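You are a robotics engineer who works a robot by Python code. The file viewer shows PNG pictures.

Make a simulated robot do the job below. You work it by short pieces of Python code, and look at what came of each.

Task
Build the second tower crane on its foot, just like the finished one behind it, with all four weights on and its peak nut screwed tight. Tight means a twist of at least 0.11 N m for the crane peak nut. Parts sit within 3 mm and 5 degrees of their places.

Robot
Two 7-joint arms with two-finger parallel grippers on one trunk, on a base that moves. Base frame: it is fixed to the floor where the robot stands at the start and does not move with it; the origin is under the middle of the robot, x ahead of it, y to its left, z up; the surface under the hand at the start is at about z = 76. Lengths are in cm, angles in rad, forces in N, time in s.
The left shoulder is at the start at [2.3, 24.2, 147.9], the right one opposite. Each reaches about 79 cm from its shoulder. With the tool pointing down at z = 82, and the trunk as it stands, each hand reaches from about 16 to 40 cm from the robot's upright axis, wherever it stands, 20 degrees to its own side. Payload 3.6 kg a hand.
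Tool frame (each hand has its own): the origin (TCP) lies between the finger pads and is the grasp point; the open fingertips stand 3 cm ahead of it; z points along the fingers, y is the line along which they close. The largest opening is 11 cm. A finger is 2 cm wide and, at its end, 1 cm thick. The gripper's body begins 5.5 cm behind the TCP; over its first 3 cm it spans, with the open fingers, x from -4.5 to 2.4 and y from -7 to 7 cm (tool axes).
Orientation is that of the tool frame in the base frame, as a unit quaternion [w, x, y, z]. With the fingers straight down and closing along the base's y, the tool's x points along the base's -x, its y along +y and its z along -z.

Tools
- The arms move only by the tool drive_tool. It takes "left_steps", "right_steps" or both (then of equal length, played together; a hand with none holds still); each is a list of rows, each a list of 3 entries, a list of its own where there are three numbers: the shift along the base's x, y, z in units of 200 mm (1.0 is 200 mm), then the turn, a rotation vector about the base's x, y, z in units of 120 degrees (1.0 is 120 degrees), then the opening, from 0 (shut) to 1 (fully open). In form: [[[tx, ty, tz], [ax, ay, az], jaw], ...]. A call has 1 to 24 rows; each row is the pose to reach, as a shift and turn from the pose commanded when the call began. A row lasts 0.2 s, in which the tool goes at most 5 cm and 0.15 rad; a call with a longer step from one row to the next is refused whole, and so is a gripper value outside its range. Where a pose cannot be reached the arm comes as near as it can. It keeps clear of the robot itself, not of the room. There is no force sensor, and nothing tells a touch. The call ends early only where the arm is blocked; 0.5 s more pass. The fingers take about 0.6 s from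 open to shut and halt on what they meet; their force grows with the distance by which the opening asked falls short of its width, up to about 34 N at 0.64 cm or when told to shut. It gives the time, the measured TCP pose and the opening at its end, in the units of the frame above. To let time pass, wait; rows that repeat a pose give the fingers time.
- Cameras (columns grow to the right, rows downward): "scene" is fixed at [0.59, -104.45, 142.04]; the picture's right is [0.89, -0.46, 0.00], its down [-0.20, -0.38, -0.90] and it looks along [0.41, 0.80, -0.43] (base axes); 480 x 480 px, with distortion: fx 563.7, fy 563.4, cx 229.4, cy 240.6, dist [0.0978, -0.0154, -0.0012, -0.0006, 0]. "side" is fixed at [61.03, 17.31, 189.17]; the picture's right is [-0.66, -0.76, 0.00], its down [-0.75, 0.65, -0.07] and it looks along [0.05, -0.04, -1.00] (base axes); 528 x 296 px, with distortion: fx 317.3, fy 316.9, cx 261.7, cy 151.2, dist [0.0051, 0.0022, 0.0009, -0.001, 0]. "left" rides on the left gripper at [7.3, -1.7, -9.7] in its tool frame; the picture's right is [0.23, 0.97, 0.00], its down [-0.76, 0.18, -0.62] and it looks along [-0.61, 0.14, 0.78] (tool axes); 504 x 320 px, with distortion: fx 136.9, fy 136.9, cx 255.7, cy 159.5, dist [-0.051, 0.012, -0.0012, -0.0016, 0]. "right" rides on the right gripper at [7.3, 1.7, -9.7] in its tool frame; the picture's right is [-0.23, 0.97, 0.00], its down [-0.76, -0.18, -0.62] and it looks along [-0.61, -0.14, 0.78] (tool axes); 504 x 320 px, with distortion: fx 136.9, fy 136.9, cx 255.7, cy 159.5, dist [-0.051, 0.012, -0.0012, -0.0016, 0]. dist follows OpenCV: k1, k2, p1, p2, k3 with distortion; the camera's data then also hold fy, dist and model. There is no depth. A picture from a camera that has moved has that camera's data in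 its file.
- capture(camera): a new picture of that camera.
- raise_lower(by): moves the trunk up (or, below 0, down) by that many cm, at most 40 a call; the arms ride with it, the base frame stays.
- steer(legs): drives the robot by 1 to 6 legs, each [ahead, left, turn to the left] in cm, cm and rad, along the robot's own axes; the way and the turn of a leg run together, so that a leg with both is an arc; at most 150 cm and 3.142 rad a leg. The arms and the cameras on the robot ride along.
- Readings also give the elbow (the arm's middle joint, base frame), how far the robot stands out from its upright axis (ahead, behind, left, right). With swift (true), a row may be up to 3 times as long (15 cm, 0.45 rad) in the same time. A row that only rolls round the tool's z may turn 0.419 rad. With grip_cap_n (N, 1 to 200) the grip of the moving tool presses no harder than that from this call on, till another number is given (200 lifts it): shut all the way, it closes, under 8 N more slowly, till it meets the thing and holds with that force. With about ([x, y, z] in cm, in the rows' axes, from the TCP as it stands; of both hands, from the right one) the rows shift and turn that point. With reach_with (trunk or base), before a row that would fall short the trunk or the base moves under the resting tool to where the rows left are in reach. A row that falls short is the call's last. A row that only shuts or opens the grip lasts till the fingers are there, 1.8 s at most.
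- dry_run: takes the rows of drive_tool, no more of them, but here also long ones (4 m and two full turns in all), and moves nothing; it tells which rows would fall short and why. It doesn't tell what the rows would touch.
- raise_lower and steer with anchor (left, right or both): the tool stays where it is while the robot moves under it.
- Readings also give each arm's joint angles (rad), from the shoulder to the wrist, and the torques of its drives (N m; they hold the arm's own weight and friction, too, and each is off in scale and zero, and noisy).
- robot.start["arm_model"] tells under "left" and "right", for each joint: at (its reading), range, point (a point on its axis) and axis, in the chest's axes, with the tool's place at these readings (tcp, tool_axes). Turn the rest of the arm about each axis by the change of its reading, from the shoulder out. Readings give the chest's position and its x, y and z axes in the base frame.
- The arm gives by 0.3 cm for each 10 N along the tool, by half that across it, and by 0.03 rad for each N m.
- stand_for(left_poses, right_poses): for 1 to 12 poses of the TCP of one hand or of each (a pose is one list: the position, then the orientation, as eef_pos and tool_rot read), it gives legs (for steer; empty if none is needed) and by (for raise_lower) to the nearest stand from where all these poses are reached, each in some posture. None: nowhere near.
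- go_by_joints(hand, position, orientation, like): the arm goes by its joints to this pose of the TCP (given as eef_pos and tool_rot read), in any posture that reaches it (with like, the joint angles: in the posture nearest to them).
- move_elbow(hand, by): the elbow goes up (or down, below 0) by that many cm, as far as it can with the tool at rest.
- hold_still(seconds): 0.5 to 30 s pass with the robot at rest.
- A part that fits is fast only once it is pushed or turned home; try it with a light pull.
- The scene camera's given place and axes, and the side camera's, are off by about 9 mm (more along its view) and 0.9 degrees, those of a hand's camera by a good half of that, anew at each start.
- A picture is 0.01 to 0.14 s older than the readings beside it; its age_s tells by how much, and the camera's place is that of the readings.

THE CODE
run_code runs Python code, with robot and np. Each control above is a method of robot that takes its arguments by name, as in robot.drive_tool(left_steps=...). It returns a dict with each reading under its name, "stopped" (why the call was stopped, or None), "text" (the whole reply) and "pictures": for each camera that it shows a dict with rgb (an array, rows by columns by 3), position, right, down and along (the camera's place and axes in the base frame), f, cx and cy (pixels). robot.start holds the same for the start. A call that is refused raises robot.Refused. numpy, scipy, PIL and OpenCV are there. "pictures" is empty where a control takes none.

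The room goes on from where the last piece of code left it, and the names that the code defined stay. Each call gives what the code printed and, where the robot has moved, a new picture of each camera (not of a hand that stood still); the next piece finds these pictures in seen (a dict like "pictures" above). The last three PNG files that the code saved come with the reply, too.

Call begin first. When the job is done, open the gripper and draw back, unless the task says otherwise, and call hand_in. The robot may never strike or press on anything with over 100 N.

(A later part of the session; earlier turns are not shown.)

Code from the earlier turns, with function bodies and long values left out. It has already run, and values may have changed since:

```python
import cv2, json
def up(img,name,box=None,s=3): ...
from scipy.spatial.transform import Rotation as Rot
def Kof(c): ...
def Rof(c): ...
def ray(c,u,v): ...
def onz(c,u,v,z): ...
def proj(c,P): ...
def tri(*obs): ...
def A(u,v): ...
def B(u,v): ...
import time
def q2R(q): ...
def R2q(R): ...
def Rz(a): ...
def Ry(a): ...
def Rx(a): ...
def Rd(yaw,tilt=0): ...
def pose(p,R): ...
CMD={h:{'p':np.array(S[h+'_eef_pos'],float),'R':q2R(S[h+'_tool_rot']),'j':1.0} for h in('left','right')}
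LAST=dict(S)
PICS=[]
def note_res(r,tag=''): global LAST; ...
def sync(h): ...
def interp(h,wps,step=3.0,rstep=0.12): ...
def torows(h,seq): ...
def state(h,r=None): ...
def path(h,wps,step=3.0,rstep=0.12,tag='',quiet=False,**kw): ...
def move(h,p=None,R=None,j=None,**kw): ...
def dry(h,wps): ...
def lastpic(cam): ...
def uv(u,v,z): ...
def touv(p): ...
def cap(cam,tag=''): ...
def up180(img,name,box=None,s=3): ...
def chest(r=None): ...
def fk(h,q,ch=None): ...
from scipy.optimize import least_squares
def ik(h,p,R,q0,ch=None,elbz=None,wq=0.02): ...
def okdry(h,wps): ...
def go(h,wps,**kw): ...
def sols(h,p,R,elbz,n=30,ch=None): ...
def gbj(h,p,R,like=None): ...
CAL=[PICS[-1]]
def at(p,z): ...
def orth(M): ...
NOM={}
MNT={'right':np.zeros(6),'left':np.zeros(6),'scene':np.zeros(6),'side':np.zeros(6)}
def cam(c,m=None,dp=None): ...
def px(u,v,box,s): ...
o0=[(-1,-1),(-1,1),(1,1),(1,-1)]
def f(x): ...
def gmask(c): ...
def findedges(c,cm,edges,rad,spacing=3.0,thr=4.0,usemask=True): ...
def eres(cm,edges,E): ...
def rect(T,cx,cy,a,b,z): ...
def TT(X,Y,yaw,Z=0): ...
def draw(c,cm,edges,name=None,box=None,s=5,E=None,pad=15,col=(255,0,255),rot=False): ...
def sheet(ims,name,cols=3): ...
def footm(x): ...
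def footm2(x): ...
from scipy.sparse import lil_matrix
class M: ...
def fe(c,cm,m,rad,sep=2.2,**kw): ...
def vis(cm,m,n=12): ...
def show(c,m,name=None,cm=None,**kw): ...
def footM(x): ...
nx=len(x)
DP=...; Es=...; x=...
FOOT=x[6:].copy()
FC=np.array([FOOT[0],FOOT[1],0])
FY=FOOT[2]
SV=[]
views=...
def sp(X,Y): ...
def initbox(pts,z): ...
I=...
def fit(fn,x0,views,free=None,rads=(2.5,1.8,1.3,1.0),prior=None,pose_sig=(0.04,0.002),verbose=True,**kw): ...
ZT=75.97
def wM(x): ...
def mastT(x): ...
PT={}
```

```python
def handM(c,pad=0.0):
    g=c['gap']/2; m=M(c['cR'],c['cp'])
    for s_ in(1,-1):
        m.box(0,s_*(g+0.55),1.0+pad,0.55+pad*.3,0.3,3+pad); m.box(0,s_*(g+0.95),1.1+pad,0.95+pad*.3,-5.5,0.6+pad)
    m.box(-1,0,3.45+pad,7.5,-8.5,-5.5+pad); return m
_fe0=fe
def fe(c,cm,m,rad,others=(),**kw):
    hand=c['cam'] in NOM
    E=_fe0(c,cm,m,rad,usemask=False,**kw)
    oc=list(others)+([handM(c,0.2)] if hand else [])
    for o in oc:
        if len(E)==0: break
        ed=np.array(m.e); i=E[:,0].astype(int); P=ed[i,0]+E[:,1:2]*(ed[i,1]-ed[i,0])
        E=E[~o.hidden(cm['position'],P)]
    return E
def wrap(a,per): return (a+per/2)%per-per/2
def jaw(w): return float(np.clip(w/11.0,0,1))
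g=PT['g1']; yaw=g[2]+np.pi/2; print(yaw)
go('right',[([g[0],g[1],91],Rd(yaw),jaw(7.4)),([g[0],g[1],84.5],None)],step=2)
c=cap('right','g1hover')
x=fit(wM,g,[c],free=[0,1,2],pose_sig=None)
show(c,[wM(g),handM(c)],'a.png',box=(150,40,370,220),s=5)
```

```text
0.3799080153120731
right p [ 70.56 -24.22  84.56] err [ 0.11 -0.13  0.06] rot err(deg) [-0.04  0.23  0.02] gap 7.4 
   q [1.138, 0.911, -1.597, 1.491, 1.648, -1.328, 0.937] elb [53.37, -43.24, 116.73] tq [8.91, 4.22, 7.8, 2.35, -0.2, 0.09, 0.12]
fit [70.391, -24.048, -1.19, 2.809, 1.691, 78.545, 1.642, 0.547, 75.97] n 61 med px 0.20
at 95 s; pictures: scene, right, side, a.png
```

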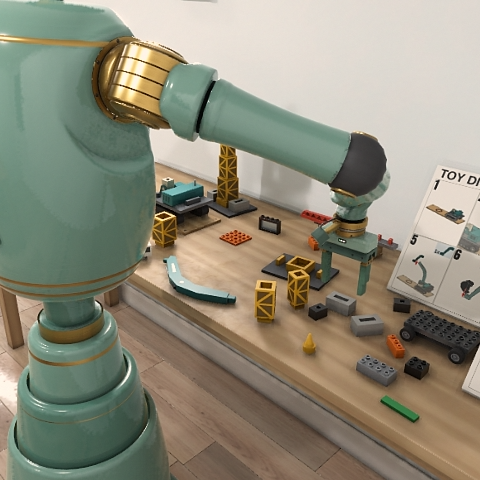

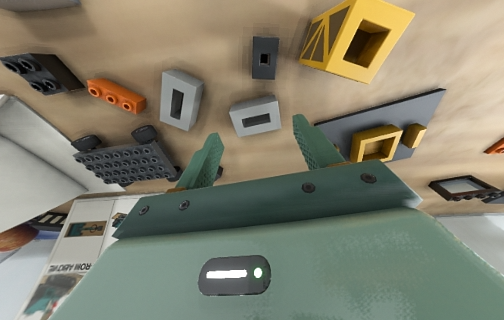

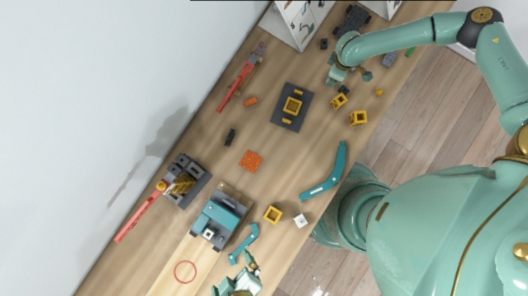

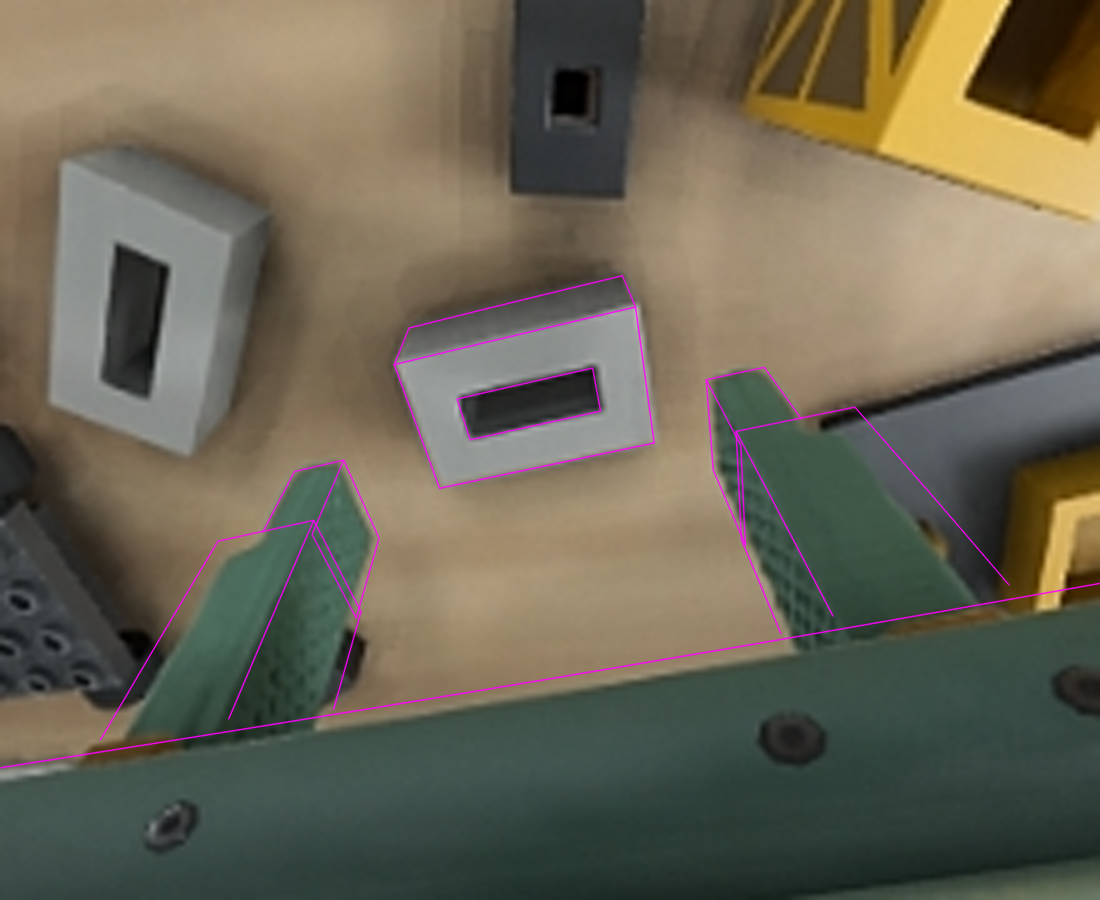

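```python
def grip(h,j,n=1,**kw):
    p,R=CMD[h]['p'],CMD[h]['R']
    r=robot.drive_tool(**{h+'_steps':[[[0,0,0],[0,0,0],float(j)]]*n},**kw); CMD[h]['j']=float(j); note_res(r); state(h); return r
def intool(x,z,c):
    # part pose (X,Y,yaw) at height z -> tool frame offset and yaw
    p=c['cR'].T@(np.array([x[0],x[1],z])-c['cp']); ty=np.arctan2(-c['cR'][1,0],-c['cR'][0,0]); return p,wrap(x[2]-ty,np.pi/2)
go('right',[([70.41,-24.06,79.5],None)],step=1.2)
c=cap('right','g1pre'); x=fit(wM,g,[c],free=[0,1,2],pose_sig=None); print(intool(x,x[5],c))
grip('right',0,grip_cap_n=30)
c=cap('right','g1held'); x=fit(wM,x,[c],free=[0,1,2],pose_sig=None); print(intool(x,x[5],c))
show(c,[wM(x)],'a.png',box=(190,90,320,200),s=8)
```

```text
right p [ 70.42 -24.11  79.48] err [ 0.01 -0.05 -0.02] rot err(deg) [0.09 0.13 0.02] gap 7.4 
   q [1.047, 0.829, -1.593, 1.34, 1.585, -1.216, 0.855] elb [53.56, -41.31, 114.2] tq [8.89, 4.65, 6.95, 2.3, -0.18, 0.06, 0.12]
fit [70.419, -24.155, -1.195, 2.809, 1.691, 78.545, 1.642, 0.547, 75.97] n 84 med px 0.32
(array([ 0.03, -0.09,  0.95]), np.float64(-0.0043642945219473095))
right p [ 70.39 -24.06  79.56] err [-0.02  0.    0.06] rot err(deg) [-0.32 -0.18  0.02] gap 5.56 
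   q [1.047, 0.829, -1.593, 1.344, 1.574, -1.213, 0.86] elb [53.17, -41.76, 114.01] tq [8.91, 4.07, 6.42, 2.31, -0.18, 0.09, 0.12]
fit [70.373, -24.073, -1.199, 2.809, 1.691, 78.545, 1.642, 0.547, 75.97] n 70 med px 0.44
(array([0.04, 0.  , 0.95]), np.float64(-0.008322543554984962))
at 97 s; pictures: scene, right, side, a.png
```

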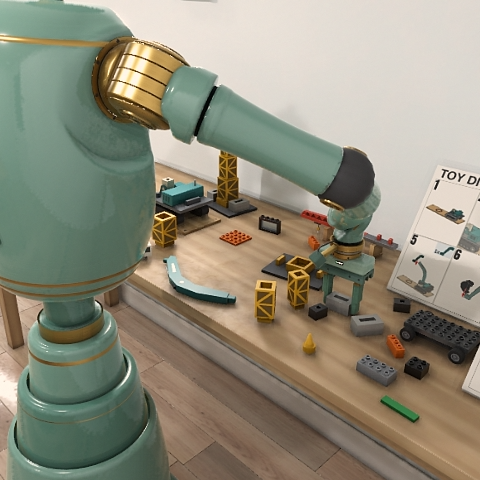

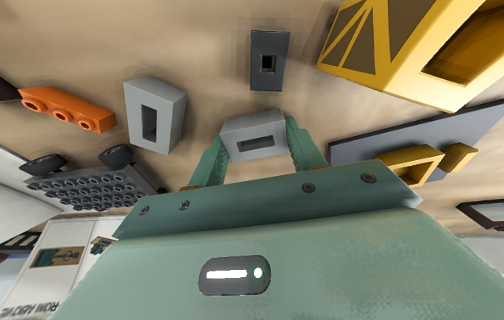

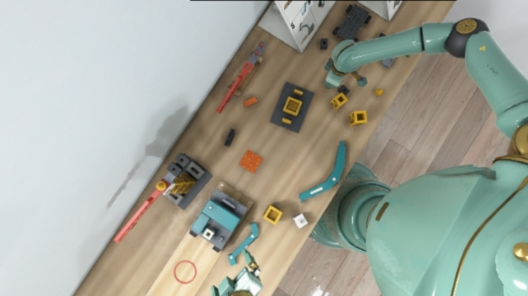

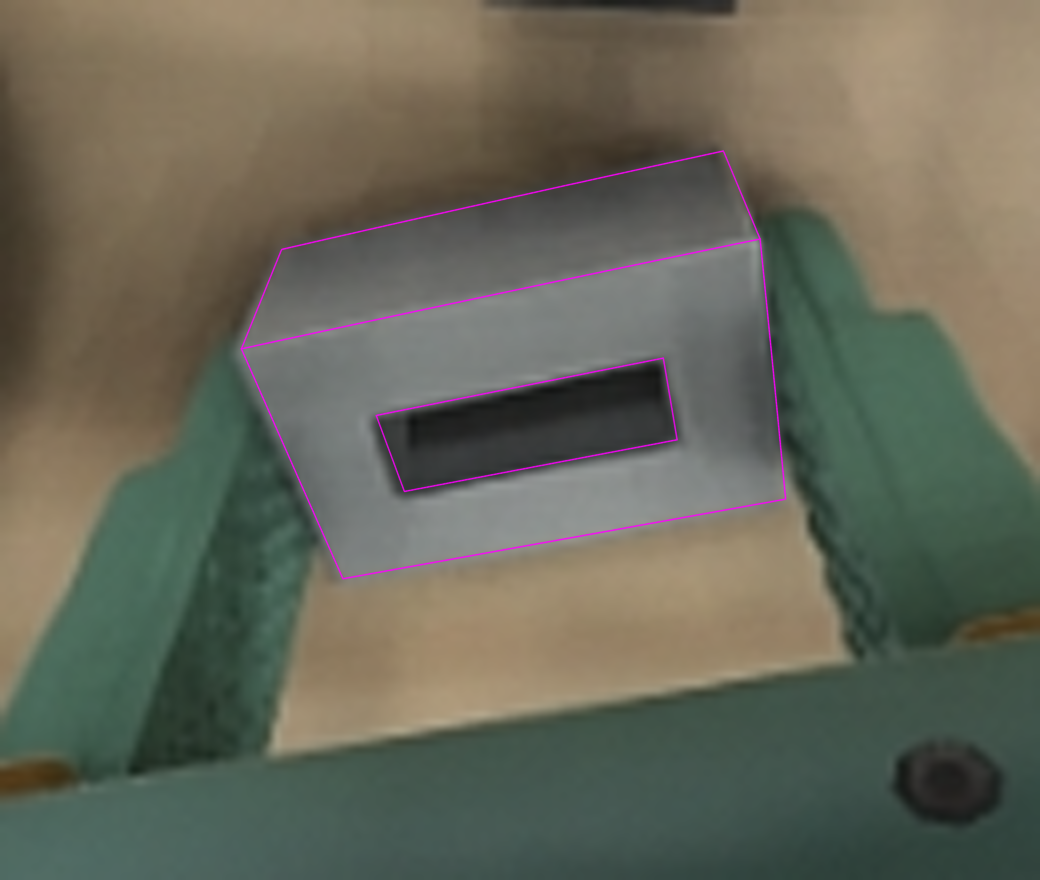

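```python
def tagged(*t): return [c for c in PICS if c['tag'] in t and c['cam']=='right']
vs=[SV[i] for i in(0,2,3,4,8,9,10,11)]+tagged('g1hover','g1pre')
x=fit(wM,PT['g1'],vs,free=range(9))
def wM3(x):
    X,Y,yaw,dz=x[:4]; a,b,z1,ha,hb,z0=x[4:10]; return M(Rz(yaw),[X,Y,dz]).box(0,0,a,b,z0,z1,hole=(ha,hb))
for c in vs+tagged('g1held'):
    y=fit(wM3,np.r_[x[:3],0,x[3:]],[c],free=range(4),pose_sig=None,verbose=False); print(c['tag'],c['cp'],(y[:4]-np.r_[x[:3],0]).round(3))
```

```text
fit [70.399, -24.111, -1.191, 2.795, 1.688, 78.684, 1.635, 0.548, 76.158] n 516 med px 0.10
sv [ 63. -19.  91.] [ 0.11  0.01 -0.01 -0.03]
sv [ 55. -20.  91.] [ 0.06  0.    0.   -0.23]
sv [ 63. -19.  91.] [ 0.04 -0.01 -0.   -0.01]
sv [ 62. -22.  91.] [-0.    0.04  0.   -0.04]
sv [ 70. -28.  90.] [ 0.08 -0.05  0.    0.01]
sv [ 70. -28.  90.] [ 0.06 -0.04  0.    0.1 ]
sv [ 76. -27.  90.] [-0.05 -0.07  0.01 -0.01]
sv [ 68. -24.  91.] [-0.04  0.07 -0.   -0.01]
g1hover [ 70.45 -24.09  84.5 ] [-0.07  0.05  0.    0.02]
g1pre [ 70.41 -24.06  79.5 ] [-0.1  -0.06 -0.    0.08]
g1held [ 70.41 -24.06  79.5 ] [-0.18 -0.02 -0.01  0.16]
at 97 s; pictures: none, as the robot has not moved
```

```python
RV=[c for c in PICS if c['cam']=='right' and c['tag'] in('cal','sv','g1hover','g1pre','g1held')]
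a=np.array([np.r_[c['tp']-c['cp'],Rot.from_matrix(c['tR']@c['cR'].T).as_rotvec()*57.3] for c in RV])
b=np.array([np.r_[c['position']-c['cp']-c['cR']@NOM['right'][0],Rot.from_matrix(orth(Rof(c))@(c['cR']@NOM['right'][1]).T).as_rotvec()*57.3] for c in RV])
print('mean',a.mean(0).round(3).tolist(),b.mean(0).round(3).tolist()); print('std',a.std(0).round(3).tolist(),b.std(0).round(3).tolist())
print('cov',[round(float(np.cov(a[:,k],b[:,k])[0,1]),5) for k in range(6)])
print(np.c_[a[:22,3:],b[:22,3:]])
```

```text
mean [0.021, -0.037, 0.025, -0.032, 0.078, -0.015] [0.078, -0.062, 0.001, 0.007, 0.055, -0.038]
std [0.068, 0.065, 0.073, 0.143, 0.166, 0.146] [0.073, 0.08, 0.079, 0.142, 0.183, 0.144]
cov [0.00097, 0.00116, 0.00249, 0.01694, 0.02439, 0.01744]
[[-0.14  0.08  0.02 -0.04  0.19 -0.09]
 [-0.19  0.31 -0.09 -0.11  0.17 -0.13]
 [-0.17  0.2   0.02 -0.08  0.19 -0.02]
 [-0.3   0.21 -0.2  -0.15  0.05 -0.07]
 [ 0.37  0.17  0.1   0.43  0.22  0.19]
 [-0.16 -0.04  0.   -0.03  0.17 -0.02]
 [ 0.33 -0.16 -0.07  0.17 -0.02 -0.04]
 [-0.03  0.11  0.   -0.12  0.3  -0.05]
 [-0.03  0.11  0.   -0.08  0.11 -0.07]
 [ 0.16 -0.01 -0.32  0.2  -0.11 -0.23]
 [-0.08  0.35  0.09 -0.05  0.25  0.02]
 [ 0.    0.   -0.04 -0.02 -0.09  0.05]
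 [ 0.05 -0.15 -0.04  0.04 -0.04  0.08]
 [-0.14  0.08  0.38 -0.05  0.06  0.25]
 [-0.05  0.22  0.02 -0.05  0.23  0.11]
 [-0.03 -0.12  0.14  0.09 -0.19  0.08]
 [ 0.04  0.05 -0.09  0.   -0.07  0.07]
 [ 0.07 -0.12  0.13  0.1  -0.16 -0.01]
 [ 0.17 -0.4   0.02  0.18 -0.48  0.01]
 [ 0.12  0.08 -0.16  0.14 -0.31 -0.16]
 [-0.12  0.11  0.03  0.04  0.13 -0.13]
 [-0.    0.   -0.06 -0.2   0.06 -0.18]]
at 97 s; pictures: none, as the robot has not moved
```

```python
OFFB={'right':np.mean([c['tR'].T@(c['position']-c['tp']) for c in RV],0),'left':np.array([7.26,-1.68,-9.70])}; print(OFFB['right'].round(3))
NOM['right']=(NOM['right'][0],orth(np.mean([c['tR'].T@Rof(c) for c in RV],0)))
def refine(c,k=0.45):
    if c['cam'] not in NOM: return c
    if 'cp0' not in c: c['cp0']=c['cp'].copy(); c['cR0']=c['cR'].copy()
    h=c['cam']; Rb=orth(Rof(c))@NOM[h][1].T
    rv=(Rot.from_matrix(c['tR']@c['cR0'].T).as_rotvec()+Rot.from_matrix(Rb@c['cR0'].T).as_rotvec())/2
    c['cR']=Rot.from_rotvec(rv*0.9).as_matrix()@c['cR0']
    d=((c['tp']-c['cp0'])+(c['position']-c['cR']@OFFB[h]-c['cp0']))/2
    kk=np.where(np.abs(d)>0.2,1.0,k)
    c['cp']=c['cp0']+kk*d; return c
for c in PICS:
    if c['cam']=='right': refine(c)
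_cap0=cap
def cap(camn,tag=''): return refine(_cap0(camn,tag))
def mastF(x):
    X,Y,yaw,a,z1,h=x[:6]; return M(Rz(yaw),[X,Y,0]).rect(0,0,a,a,z1).rect(0,0,h,h,z1)
def BA(objs,views,mnt,camn='right',rads=(1.5,1.2,1.0),zt=None,maxd=32,ps=(0.035,0.001),occl=()):
    # objs: list of [fn,x,free,viewfilter]
    xs=[np.array(o[1],float) for o in objs]; m=mnt.copy(); DP=np.zeros((len(views),6))
    for rad in rads:
        ms=[o[0](x) for o,x in zip(objs,xs)]; blocks=[]
        for k,o in enumerate(objs):
            for i,c in enumerate(views):
                cm=cam(c,m,DP[i]); ctr=np.array(ms[k].e).reshape(-1,3).mean(0)
                if not o[3](c) or np.linalg.norm(ctr-cm['position'])>maxd: continue
                E=fe(c,cm,ms[k],rad,others=[q for j,q in enumerate(ms) if j!=k]+list(occl))
                if len(E)>8: blocks.append((k,i,E))
        off=np.cumsum([6]+[len(o[2]) for o in objs]); nv=off[-1]
        y0=np.concatenate([m]+[x[list(o[2])] for o,x in zip(objs,xs)]+[DP.ravel()])
        def unpack(y):
            out=[]
            for k,o in enumerate(objs):
                x=xs[k].copy(); x[list(o[2])]=y[off[k]:off[k+1]]; out.append(x)
            return y[:6],out,y[nv:].reshape(-1,6)
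        sig=np.r_[[.5]*3,[.015]*3,np.ones(nv-6)*5,np.tile([ps[0]]*3+[ps[1]]*3,len(views))]; ref=y0.copy(); ref[:6]=0; ref[nv:]=0
        def g(y):
            mm,xx,dp=unpack(y); eds=[np.array(o[0](x).e) for o,x in zip(objs,xx)]; cms=[cam(c,mm,dp[i]) for i,c in enumerate(views)]
            return np.concatenate([eres(cms[i],eds[k],E)*0.4 for k,i,E in blocks]+[(y-ref)/sig*0.2])
        n=sum(len(b[2]) for b in blocks); J=lil_matrix((n+len(y0),len(y0)),dtype=int); r0=0
        for k,i,E in blocks:
            J[r0:r0+len(E),:6]=1; J[r0:r0+len(E),off[k]:off[k+1]]=1; J[r0:r0+len(E),nv+6*i:nv+6*i+6]=1; r0+=len(E)
        for j in range(len(y0)): J[n+j,j]=1
        from scipy.optimize._numdiff import approx_derivative, group_columns
        J=J.tocsr(); gr=group_columns(J); y=y0.copy()
        for it in range(5):
            r=g(y); Jm=approx_derivative(g,y,method='2-point',abs_step=1e-5,f0=r,sparsity=(J,gr)).toarray()
            w=np.ones(len(r)); w[:n]=1/(1+(r[:n]/0.2)**2)
            y=y-np.linalg.solve(Jm.T@(w[:,None]*Jm),Jm.T@(w*r))
        m,xs,DP=unpack(y); print(rad,n,'med px %.3f'%(np.median(np.abs(g(y)[:n]))/0.4),m.round(4).tolist())
    return m,xs,DP
al=lambda c:True
objs=[[footM,FOOT,range(14),al],[wM,x,range(9),lambda c:c['tag']!='g1held'],[wM,PT['g2'],range(9),al],[wM,PT['b1'],range(8),al],[wM,PT['b2'],range(8),al],[mastF,PT['A'],range(6),al],[mastF,PT['B'],range(6),al]]
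occ=[M(Rz(PT[k][2]),[PT[k][0],PT[k][1],0]).solid(0,0,PT[k][3]-.05,PT[k][3]-.05,77.5,84.0) for k in 'AB']
t0=time.time(); m,xs,DP=BA(objs,RV,MNT['right'],occl=occ); print(time.time()-t0)
for x_ in xs: print(x_.round(3).tolist())
print(DP[:,:3].std(0),DP[:,3:].std(0)*57.3); print(np.c_[DP[:,:3],DP[:,3:]*57.3][-16:])
```

```text
[ 7.28  1.69 -9.67]
1.5 8173 med px 0.121 [-0.7208, -0.1308, 0.0536, 0.0014, -0.0174, 0.0038]
1.2 8531 med px 0.122 [-0.7345, -0.1149, 0.0693, 0.0022, -0.0171, 0.0043]
1.0 8564 med px 0.122 [-0.7389, -0.113, 0.0758, 0.0023, -0.017, 0.0045]
26.001526355743408
[72.094, -6.413, 0.465, 76.821, 78.786, 5.489, 7.757, 2.589, 1.881, 78.323, 5.606, 1.57, 0.471, 76.081]
[70.382, -24.139, -1.195, 2.783, 1.674, 78.736, 1.647, 0.545, 76.143]
[69.86, -33.129, 2.834, 2.782, 1.679, 78.725, 1.647, 0.552, 76.064]
[64.412, -24.18, -3.042, 1.675, 1.169, 78.102, 0.444, 0.421, 75.97]
[81.807, -30.397, 2.435, 1.648, 1.153, 78.124, 0.427, 0.448, 75.97]
[53.854, -19.819, 0.928, 1.992, 84.158, 1.217]
[62.626, -18.94, -0.073, 1.657, 84.155, 0.916]
[0.03 0.03 0.04] [0.03 0.03 0.04]
[[ 0.02 -0.02  0.07 -0.03  0.   -0.  ]
 [ 0.    0.01 -0.04  0.02  0.04  0.03]
 [-0.03  0.02 -0.02  0.01  0.03 -0.01]
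 [ 0.02  0.02  0.03 -0.02 -0.   -0.05]
 [ 0.04  0.03  0.02 -0.01 -0.01 -0.01]
 [ 0.    0.   -0.01  0.04  0.   -0.07]
 [ 0.03  0.03  0.03  0.04  0.   -0.01]
 [-0.03 -0.03  0.   -0.03  0.02 -0.01]
 [-0.02  0.   -0.02 -0.    0.03 -0.01]
 [-0.    0.04 -0.04  0.03  0.04 -0.05]
 [-0.01 -0.04  0.01 -0.02 -0.   -0.01]
 [ 0.05 -0.02  0.01 -0.04  0.   -0.09]
 [-0.01 -0.01  0.01  0.03 -0.02  0.08]
 [ 0.02 -0.03 -0.06 -0.04  0.05  0.06]
 [ 0.   -0.01  0.01  0.04 -0.15  0.07]
 [ 0.   -0.02 -0.04 -0.01 -0.06  0.05]]
at 97 s; pictures: none, as the robot has not moved
```

```python
MNT['right']=m.copy(); FOOT=xs[0].copy(); ZT=76.09
for k,x_ in zip(['g1','g2','b1','b2','A','B'],xs[1:]): PT[k]=x_.copy()
FC=np.array([FOOT[0],FOOT[1],0]); FY=FOOT[2]; XF=Rz(FY)@[1,0,0]; YF=Rz(FY)@[0,1,0]
GH=2.62
def gM(x):  # X,Y,yaw,zbottom
    return M(Rz(x[2]),[x[0],x[1],x[3]]).box(0,0,2.783,1.677,0,GH,hole=(1.647,.548))
c=tagged('g1held')[-1]; y=fit(gM,np.r_[PT['g1'][:3],ZT],[c],pose_sig=None); print(intool(y,y[3],c))
def inhand(y,c): return c['cR'].T@(np.array([y[0],y[1],y[3]])-c['cp']), y[2]-tyaw(c['cR'])
def tyaw(R): return np.arctan2(-R[1,0],-R[0,0])
def fromhand(ih,c): p=c['cp']+c['cR']@ih[0]; return np.array([p[0],p[1],tyaw(c['cR'])+ih[1],p[2]])
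IH=inhand(y,c)
tgt=FC-YF*FOOT[10]
go('right',[([70.41,-24.06,83],None)],step=1.0)
go('right',[([70.41,-24.06,89],None),(at(tgt,89),Rd(FY+np.pi/2)),(at(tgt,83.2),None)],step=2)
c=cap('right','g1over')
y=fit(gM,fromhand(IH,c),[c],pose_sig=None); print(inhand(y,c),IH)
f_=fit(footM,FOOT,[c],free=[0,1,2],pose_sig=None,others=[gM(y)])
show(c,[gM(y),footM(f_)],'a.png',box=(170,50,350,200),s=6)
```

```text
fit [70.324, -24.096, -1.193, 76.21] n 73 med px 0.17
(array([0.11, 0.05, 3.3 ]), np.float64(-0.003873993208713511))
right p [ 70.35 -24.05  83.13] err [-0.06  0.01  0.13] rot err(deg) [-0.29 -0.29  0.02] gap 5.56 
   q [1.103, 0.89, -1.587, 1.463, 1.609, -1.3, 0.932] elb [53.1, -42.67, 115.86] tq [9.25, 3.52, 7.79, 1.63, -0.06, -0.02, 0.07]
right p [ 74.62 -11.44  83.23] err [ 0.01 -0.02  0.03] rot err(deg) [-0.16 -0.04 -0.12] gap 5.56 
   q [1.143, 0.492, -1.513, 1.086, 1.656, -1.429, -0.688] elb [56.39, -31.27, 113.38] tq [11.05, 1.71, 6.93, 2.41, -0.19, 0.08, 0.13]
fit [74.656, -11.546, 0.452, 79.977] n 75 med px 0.27
(array([0.11, 0.03, 3.21]), np.float64(-1.5809649639725538)) (array([0.11, 0.05, 3.3 ]), np.float64(-1.57467032000361))
fit [72.088, -6.415, 0.46, 76.821, 78.786, 5.489, 7.757, 2.589, 1.881, 78.323, 5.606, 1.57, 0.471, 76.081] n 25 med px 0.14
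at 103 s; pictures: scene, right, side, a.png
```

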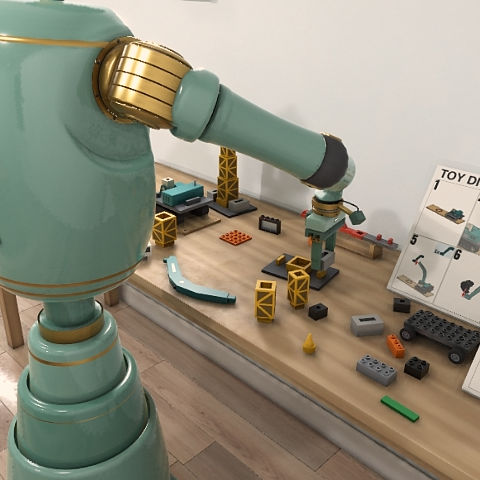

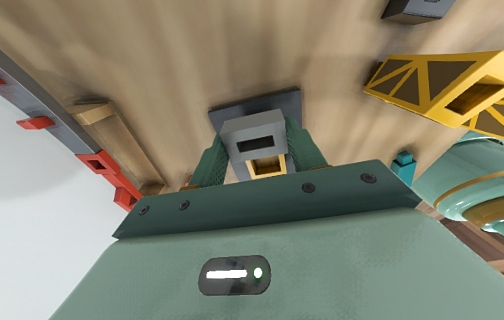

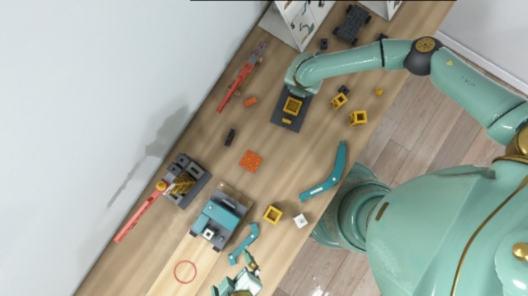

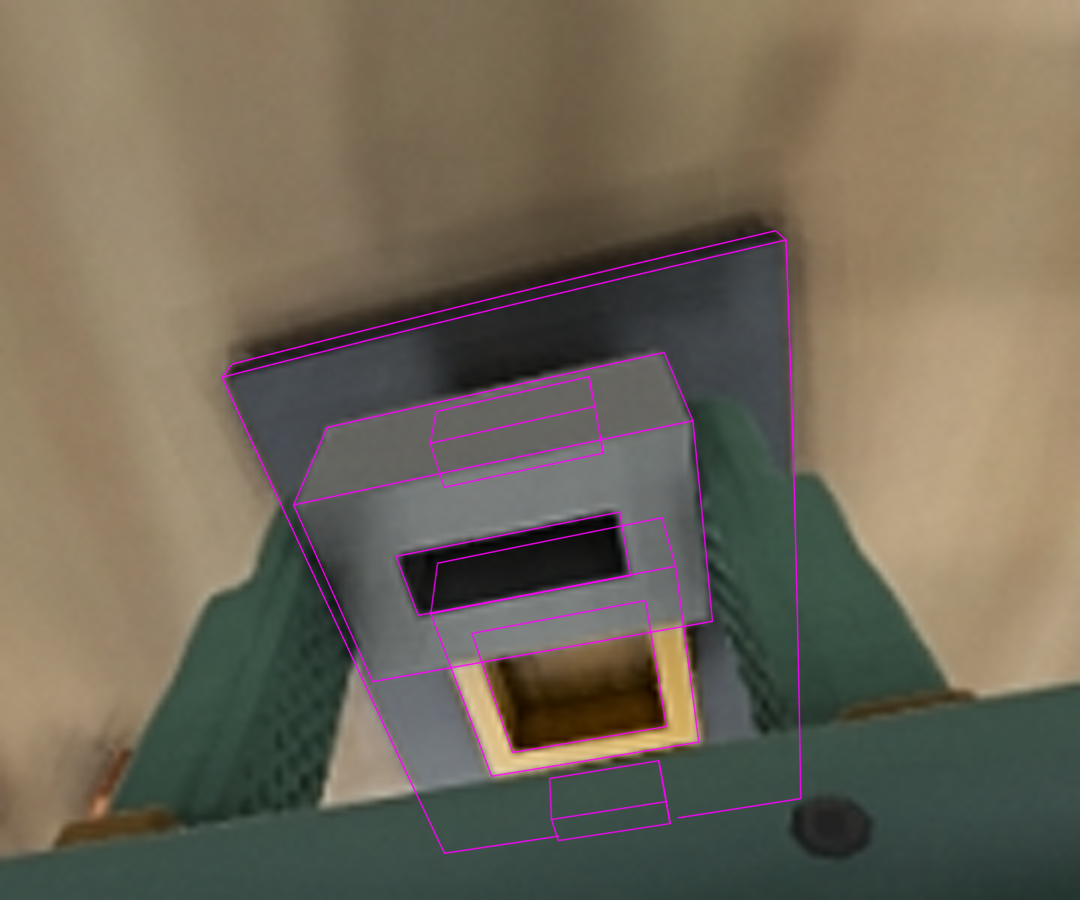

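```python
cp_=tagged('g1pre')[-1]
y=fit(gM,np.r_[PT['g1'][:3],ZT],[cp_],pose_sig=None); print('pre',inhand(y,cp_))
y=fit(gM,np.r_[PT['g1'][:3],ZT],[cp_],free=[0,1,2],pose_sig=None); print('pre fixed z',inhand(y,cp_))
ch_=tagged('g1held')[-1]
y=fit(gM,np.r_[PT['g1'][:3],ZT],[ch_],free=[0,1,2],pose_sig=None); IH=inhand(y,ch_); print('held fixed z',IH)
y=fit(gM,fromhand(IH,c),[c],free=[0,1,2],pose_sig=None); print('over fixed z',inhand(y,c))
E=fe(c,cam(c),gM(y),1.2); r=eres(cam(c),gM(y).e,E)
for k in np.unique(E[:,0]).astype(int):
    s_=E[:,0]==k; print(k,[(c['cR'].T@(p-c['cp'])).round(1).tolist() for p in gM(y).e[k]],s_.sum(),(-r[s_].mean()*E[s_,4:6].mean(0)).round(2))
```

```text
fit [70.372, -24.136, -1.194, 76.1] n 85 med px 0.15
pre (array([ 0.06, -0.05,  3.38]), np.float64(-1.5750396527368236))
fit [70.377, -24.135, -1.194, 76.09] n 85 med px 0.16
pre fixed z (array([ 0.05, -0.06,  3.39]), np.float64(-1.5752546205438644))
fit [70.386, -24.079, -1.195, 76.09] n 71 med px 0.26
held fixed z (array([0.05, 0.04, 3.42]), np.float64(-1.5757886310539921))
fit [74.637, -11.425, 0.452, 79.766] n 70 med px 0.33
over fixed z (array([-0.01, -0.01,  3.42]), np.float64(-1.5815065304217608))
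1 [[-1.7, 2.8, 0.8], [-1.7, -2.8, 0.8]] 16 [0.05 0.27]
3 [[1.7, -2.8, 0.8], [1.6, 2.8, 0.8]] 19 [0.05 0.24]
4 [[1.6, 2.8, 3.4], [1.6, 2.8, 0.8]] 1 [ 0.31 -0.13]
7 [[1.7, -2.8, 3.4], [1.7, -2.8, 0.8]] 1 [-0.48 -0.2 ]
11 [[1.7, -2.8, 3.4], [1.6, 2.8, 3.4]] 16 [-0.19 -0.85]
13 [[-0.6, 1.6, 0.8], [-0.5, -1.7, 0.8]] 9 [0.04 0.24]
15 [[0.6, -1.6, 0.8], [0.5, 1.6, 0.8]] 9 [-0.03 -0.14]
at 103 s; pictures: none, as the robot has not moved
```

```python
def dev(h='right',tag='dev'):
    c=cap(h,tag); d=((c['tp']-c['cp0'])+(c['position']-c['cR']@OFFB[h]-c['cp0']))/2
    print('  cmd',c['cp0'].round(2),'dev',d.round(2),'tilt',(Rot.from_matrix(c['cR']@c['cR0'].T).as_rotvec()*57.3).round(2),'gap',c['gap'],'tq',LAST[h+'_joint torques']); return c,d
Rp=Rd(FY+np.pi/2+0.006); P=tgt-Rp@[0.04,0,0]
go('right',[(at(P,82.1),Rp)],step=0.5,quiet=True); dev()
path('right',[(at(P,81.35),Rp)],step=0.15,quiet=True); c,d=dev()
```

```text
cmd [ 74.59 -11.39  82.1 ] dev [ 0.01 -0.    0.01] tilt [-0.15  0.1   0.07] gap 5.56 tq [11.2, 1.71, 6.5, 2.58, -0.22, 0.07, 0.13]
  cmd [ 74.59 -11.39  81.35] dev [0.03 0.   0.04] tilt [-0.14  0.11  0.  ] gap 5.56 tq [11.14, 2.38, 6.62, 1.9, -0.38, -0.07, 0.05]
at 105 s; pictures: scene, right, side
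```

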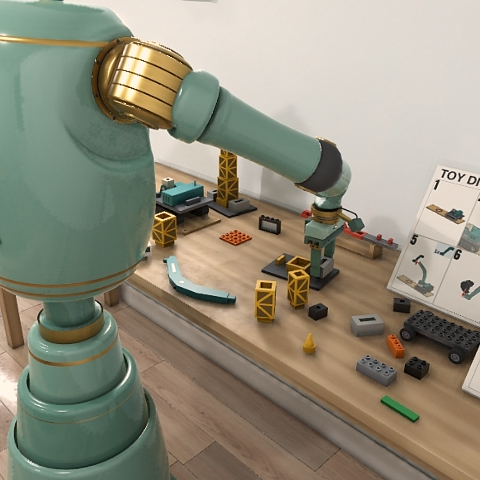

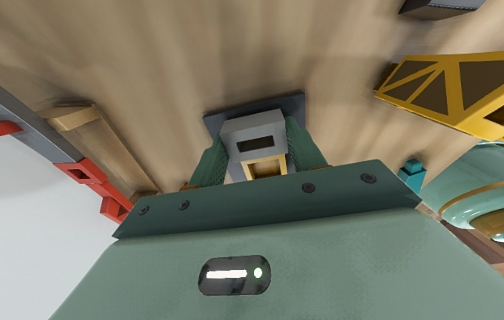

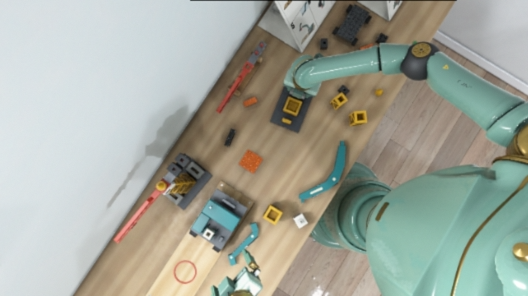

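```python
def press(P,zs,lim=0.45,h='right',R=None):
    for z in zs:
        path(h,[(at(P,z),R)],step=0.15,quiet=True); c,d=dev(h)
        if d[2]>lim: print('held up'); break
    return c,d
c,d=press(P,[80.9,80.5,80.2,79.95,79.75])
y=fit(gM,fromhand(IH,c),[c],pose_sig=None); print(inhand(y,c))
f_=fit(footM,FOOT,[c],free=[0,1,2],pose_sig=None,others=[gM(y)])
show(c,[gM(y),footM(f_)],'a.png',box=(170,70,350,200),s=6)
```

```text
cmd [ 74.59 -11.39  80.9 ] dev [-0.03  0.06  0.2 ] tilt [-0.07  0.13  0.04] gap 5.56 tq [10.95, 1.45, 6.06, 1.28, -0.39, -0.08, 0.06]
  cmd [ 74.59 -11.39  80.5 ] dev [ 0.09 -0.03  0.  ] tilt [-0.18  0.11  0.04] gap 5.56 tq [11.14, 1.73, 6.16, 1.97, -0.33, -0.01, 0.07]
  cmd [ 74.59 -11.39  80.2 ] dev [ 0.01 -0.05  0.09] tilt [-0.18  0.03  0.04] gap 5.56 tq [10.5, 1.77, 5.44, 2.14, -0.26, 0.09, 0.07]
  cmd [ 74.59 -11.39  79.95] dev [ 0.02 -0.05  0.33] tilt [-0.11 -0.04  0.03] gap 5.56 tq [8.89, 2.23, 4.51, 1.4, -0.22, -0.02, 0.05]
  cmd [ 74.59 -11.39  79.75] dev [ 0.02 -0.04  0.53] tilt [-0.12 -0.04  0.04] gap 5.56 tq [7.72, 1.05, 3.5, 0.41, -0.33, 0.18, 0.03]
held up
fit [74.618, -11.519, 0.469, 77.049] n 73 med px 0.17
(array([0.1 , 0.03, 3.23]), np.float64(-1.5729599803135146))
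fit [71.901, -6.467, 0.491, 76.821, 78.786, 5.489, 7.757, 2.589, 1.881, 78.323, 5.606, 1.57, 0.471, 76.081] n 76 med px 0.27
at 109 s; pictures: scene, right, side, a.png
```

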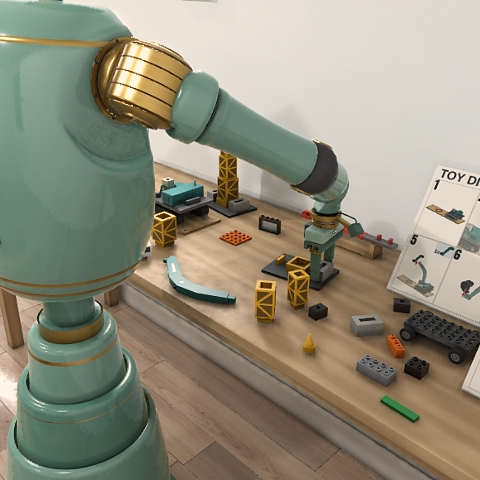

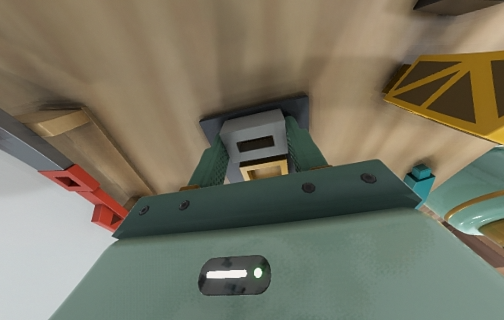

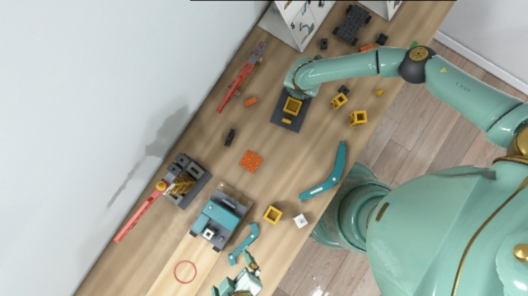

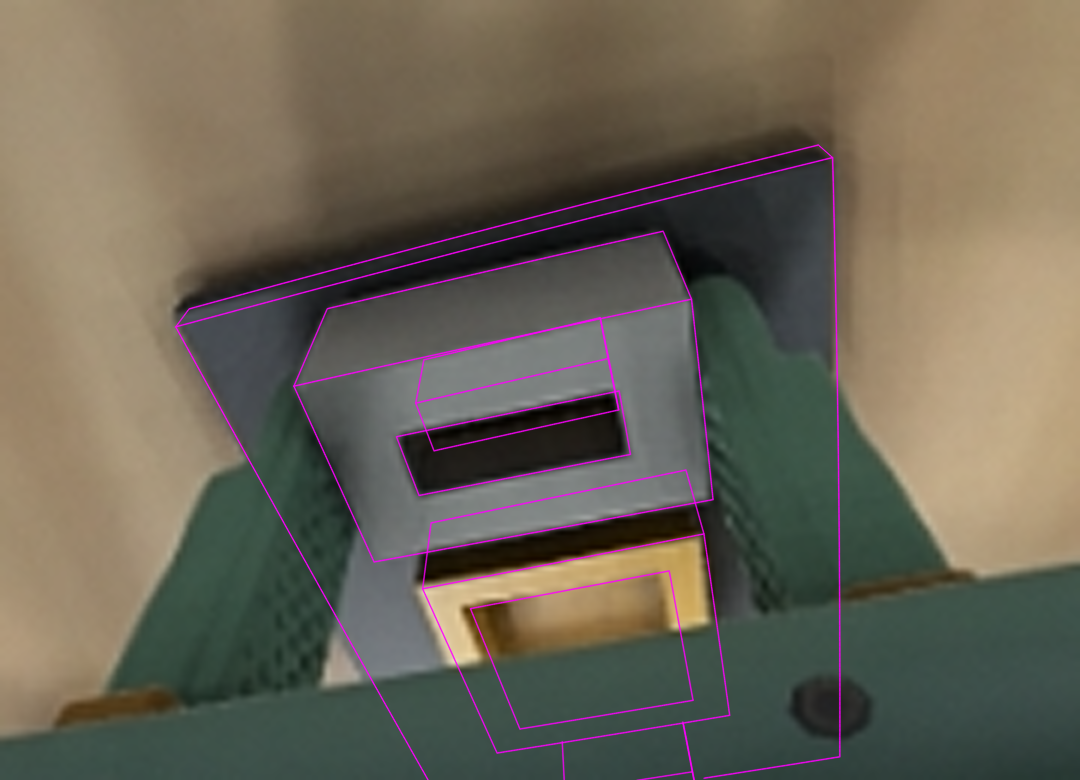

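```python
path('right',[(at(P,80.28),None)],step=0.15,quiet=True); c0,d=dev()
path('right',[(at(P,80.62),None)],step=0.15,quiet=True); c1,d=dev()
fm=footM(FOOT)
sheet([show(k,fm,box=(180,80,330,190),s=6) for k in(c0,c1)],'a.png',2)
```

```text
cmd [ 74.59 -11.39  80.28] dev [-0.02 -0.07  0.02] tilt [-0.07  0.06  0.04] gap 5.56 tq [11.3, 2.65, 6.27, 1.24, -0.28, -0.25, 0.05]
  cmd [ 74.59 -11.39  80.62] dev [0.08 0.01 0.02] tilt [-0.12  0.17  0.07] gap 5.56 tq [11.66, 2.18, 6.23, 2.2, -0.28, -0.05, 0.15]
at 111 s; pictures: scene, right, side, a.png
```

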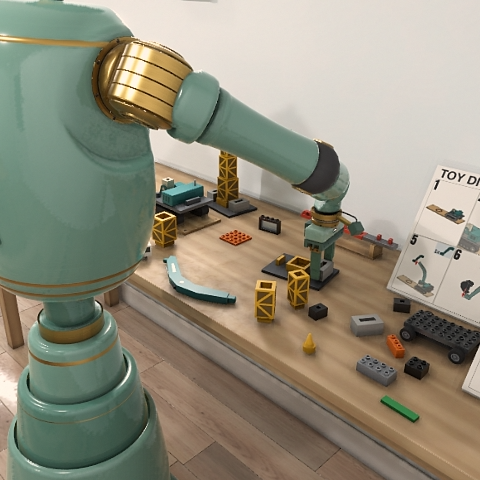

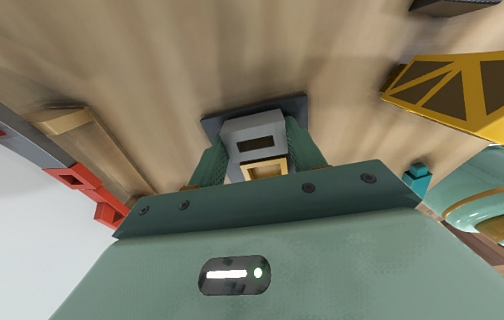

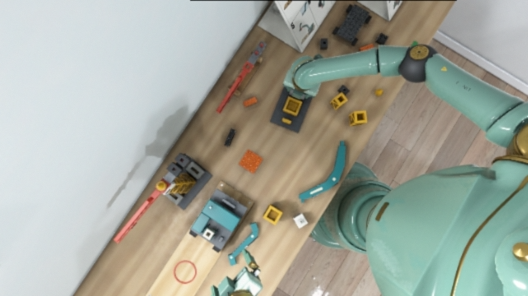

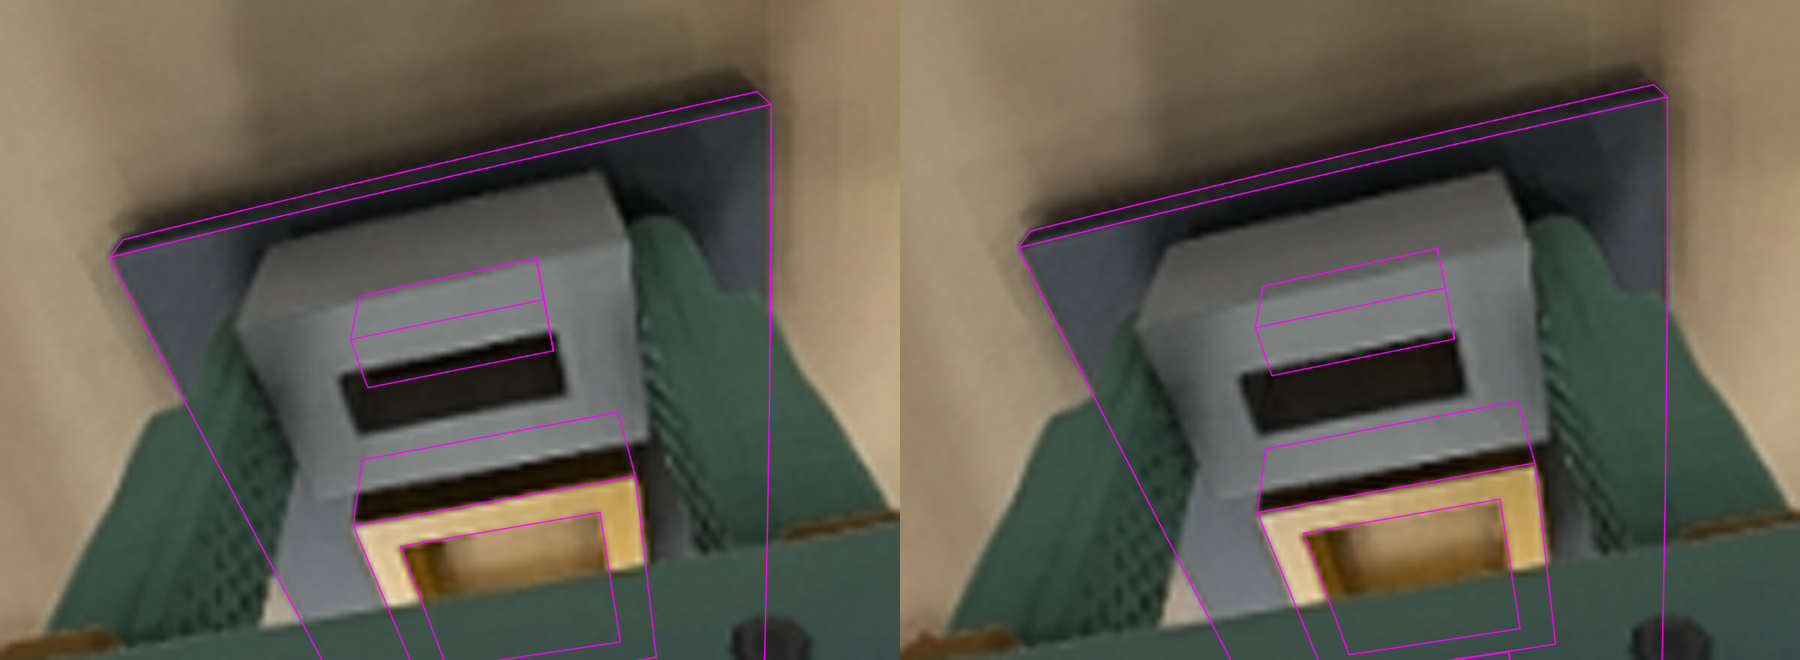

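```python
c,d=press(P,[80.2,79.7,79.35],lim=1.2)
path('right',[(at(P,80.28),None)],step=0.15,quiet=True); c0,d=dev()
path('right',[(at(P,80.62),None)],step=0.15,quiet=True); c1,d=dev()
sheet([show(k,fm,box=(180,80,330,190),s=6) for k in(c0,c1)],'a.png',2)
c,d=press(P,[80.15])
```

```text
cmd [ 74.59 -11.39  80.2 ] dev [-0.02 -0.02  0.13] tilt [-0.12  0.13  0.01] gap 5.56 tq [11.12, 2.52, 5.4, 2.09, -0.37, -0.03, 0.11]
  cmd [ 74.59 -11.39  79.7 ] dev [ 0.03 -0.01  0.57] tilt [-0.09 -0.07  0.03] gap 5.56 tq [7.94, 1.05, 3.74, 0.38, -0.42, 0.24, 0.05]
  cmd [ 74.59 -11.39  79.35] dev [ 0.03 -0.    0.92] tilt [-0.1  -0.08  0.03] gap 5.56 tq [5.54, 0.58, 1.76, -0.39, -0.47, 0.46, 0.05]
  cmd [ 74.59 -11.39  80.28] dev [ 0.06 -0.04 -0.06] tilt [-0.08  0.05  0.08] gap 5.56 tq [11.57, 3.06, 6.11, 1.69, -0.34, -0.26, 0.12]
  cmd [ 74.59 -11.39  80.62] dev [-0.07 -0.   -0.08] tilt [-0.08  0.06  0.05] gap 5.56 tq [11.69, 2.64, 6.09, 2.07, -0.33, -0.3, 0.09]
  cmd [ 74.59 -11.39  80.15] dev [-0.01 -0.03  0.14] tilt [-0.31  0.07  0.05] gap 5.56 tq [11.37, 0.97, 5.5, 1.81, -0.29, 0.04, 0.13]
at 117 s; pictures: scene, right, side, a.png
```

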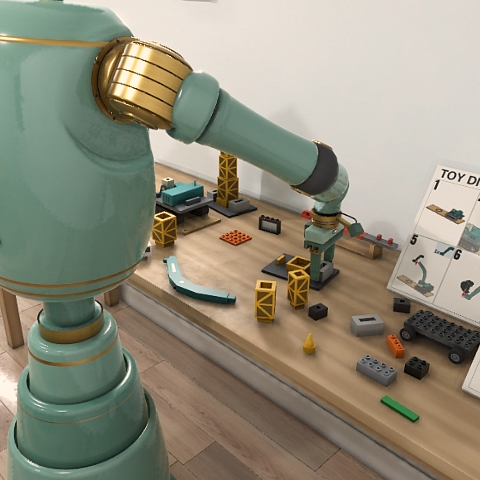

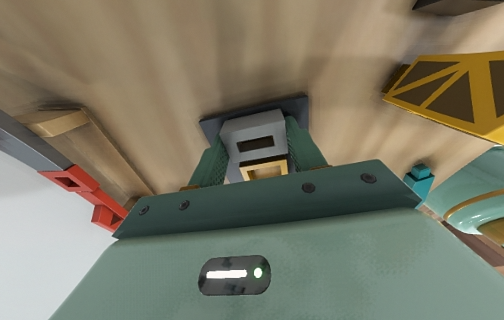

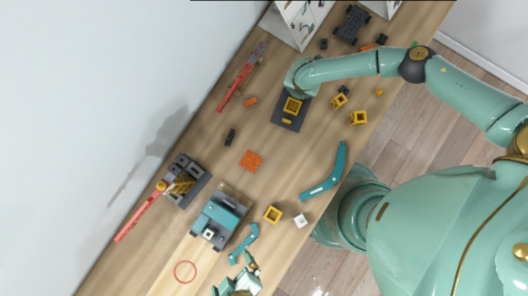

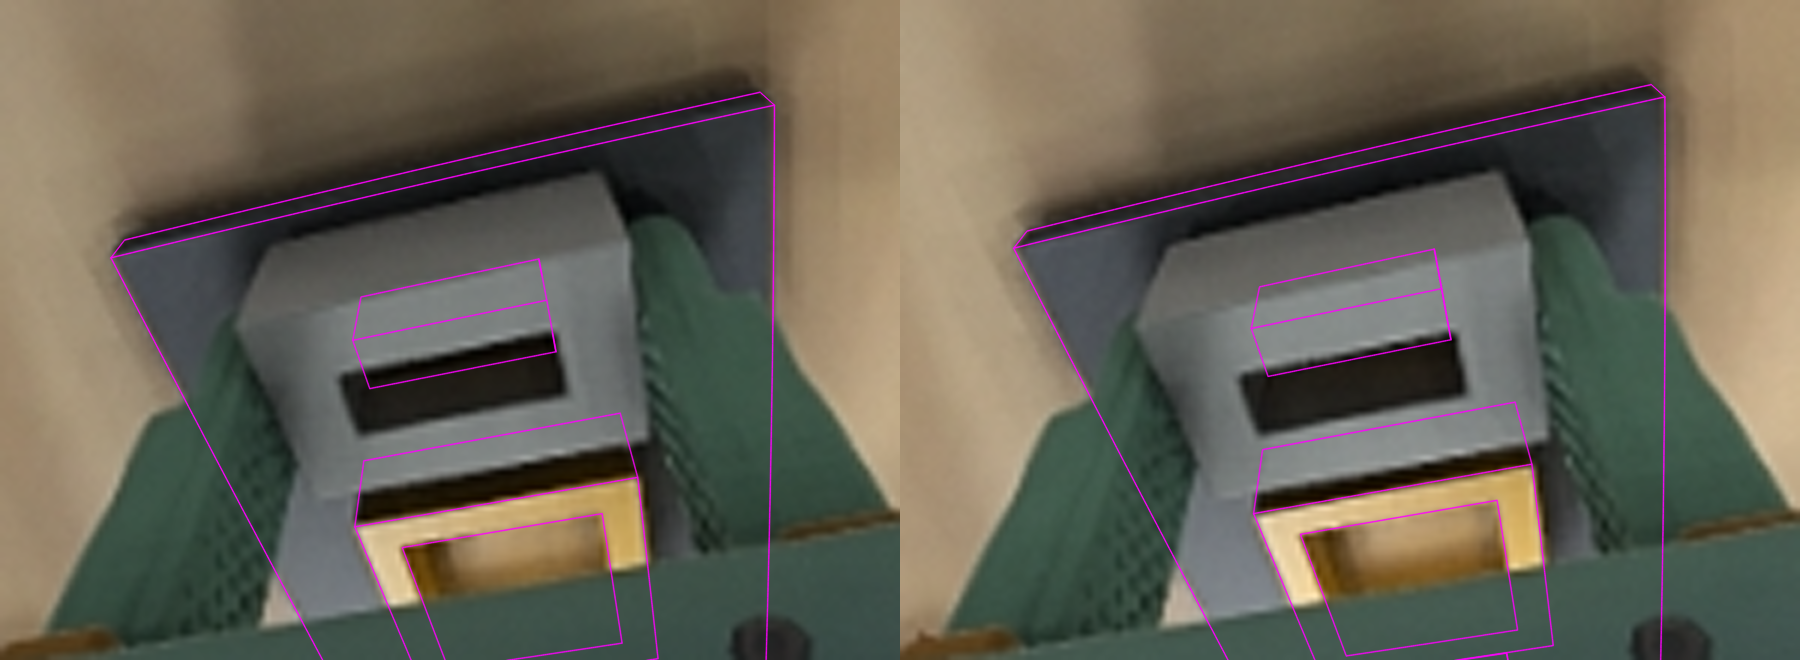

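```python
path('right',[(at(P,80.25),None)],step=0.15,quiet=True)
grip('right',jaw(7.4))
go('right',[(at(P,86),None)],step=1.5,quiet=True)
c=cap('right','g1placed'); y=fit(gM,np.r_[tgt[:2],FY,76.82],[c],free=[0,1,2],pose_sig=None); print('target',tgt,FY)
G1=y.copy(); f_=fit(footM,FOOT,[c],free=[0,1,2],pose_sig=None,others=[gM(y)])
show(c,[gM(y),footM(f_)],'a.png',s=6)
g=PT['g2']; yaw=g[2]-np.pi/2
go('right',[(at(P,90),None),([g[0],g[1],90],Rd(yaw)),([g[0],g[1],84],None)],step=2)
c=cap('right','g2hover'); y=fit(gM,np.r_[g[:3],ZT],[c],free=[0,1,2],pose_sig=None)
cc=dict(c); cc['cp']=np.array([g[0],g[1],79.5])
show(c,[gM(y),handM(cc)],'b.png',box=(170,40,350,200),s=6)
```

```text
right p [ 74.59 -11.4   80.32] err [ 0.   -0.01  0.07] rot err(deg) [-0.29  0.18  0.11] gap 7.39 
   q [1.091, 0.435, -1.494, 0.965, 1.616, -1.368, -0.775] elb [55.92, -29.53, 111.86] tq [11.2, 0.51, 5.74, 2.44, -0.14, 0.01, 0.1]
fit [74.57, -11.4, 0.467, 76.82] n 60 med px 0.14
target [ 74.61 -11.42   0.  ] 0.46456099249970817
fit [72.072, -6.416, 0.466, 76.821, 78.786, 5.489, 7.757, 2.589, 1.881, 78.323, 5.606, 1.57, 0.471, 76.081] n 78 med px 0.11
right p [ 69.87 -33.09  83.91] err [ 0.01  0.04 -0.09] rot err(deg) [0.   0.   0.24] gap 7.39 
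   q [1.051, 1.094, -1.543, 1.494, 1.655, -1.234, -0.168] elb [49.73, -48.1, 117.9] tq [7.86, 6.61, 7.45, 1.67, -0.21, 0.08, 0.13]
fit [69.898, -33.112, 2.84, 76.09] n 62 med px 0.16
at 123 s; pictures: scene, right, side, a.png, b.png
```

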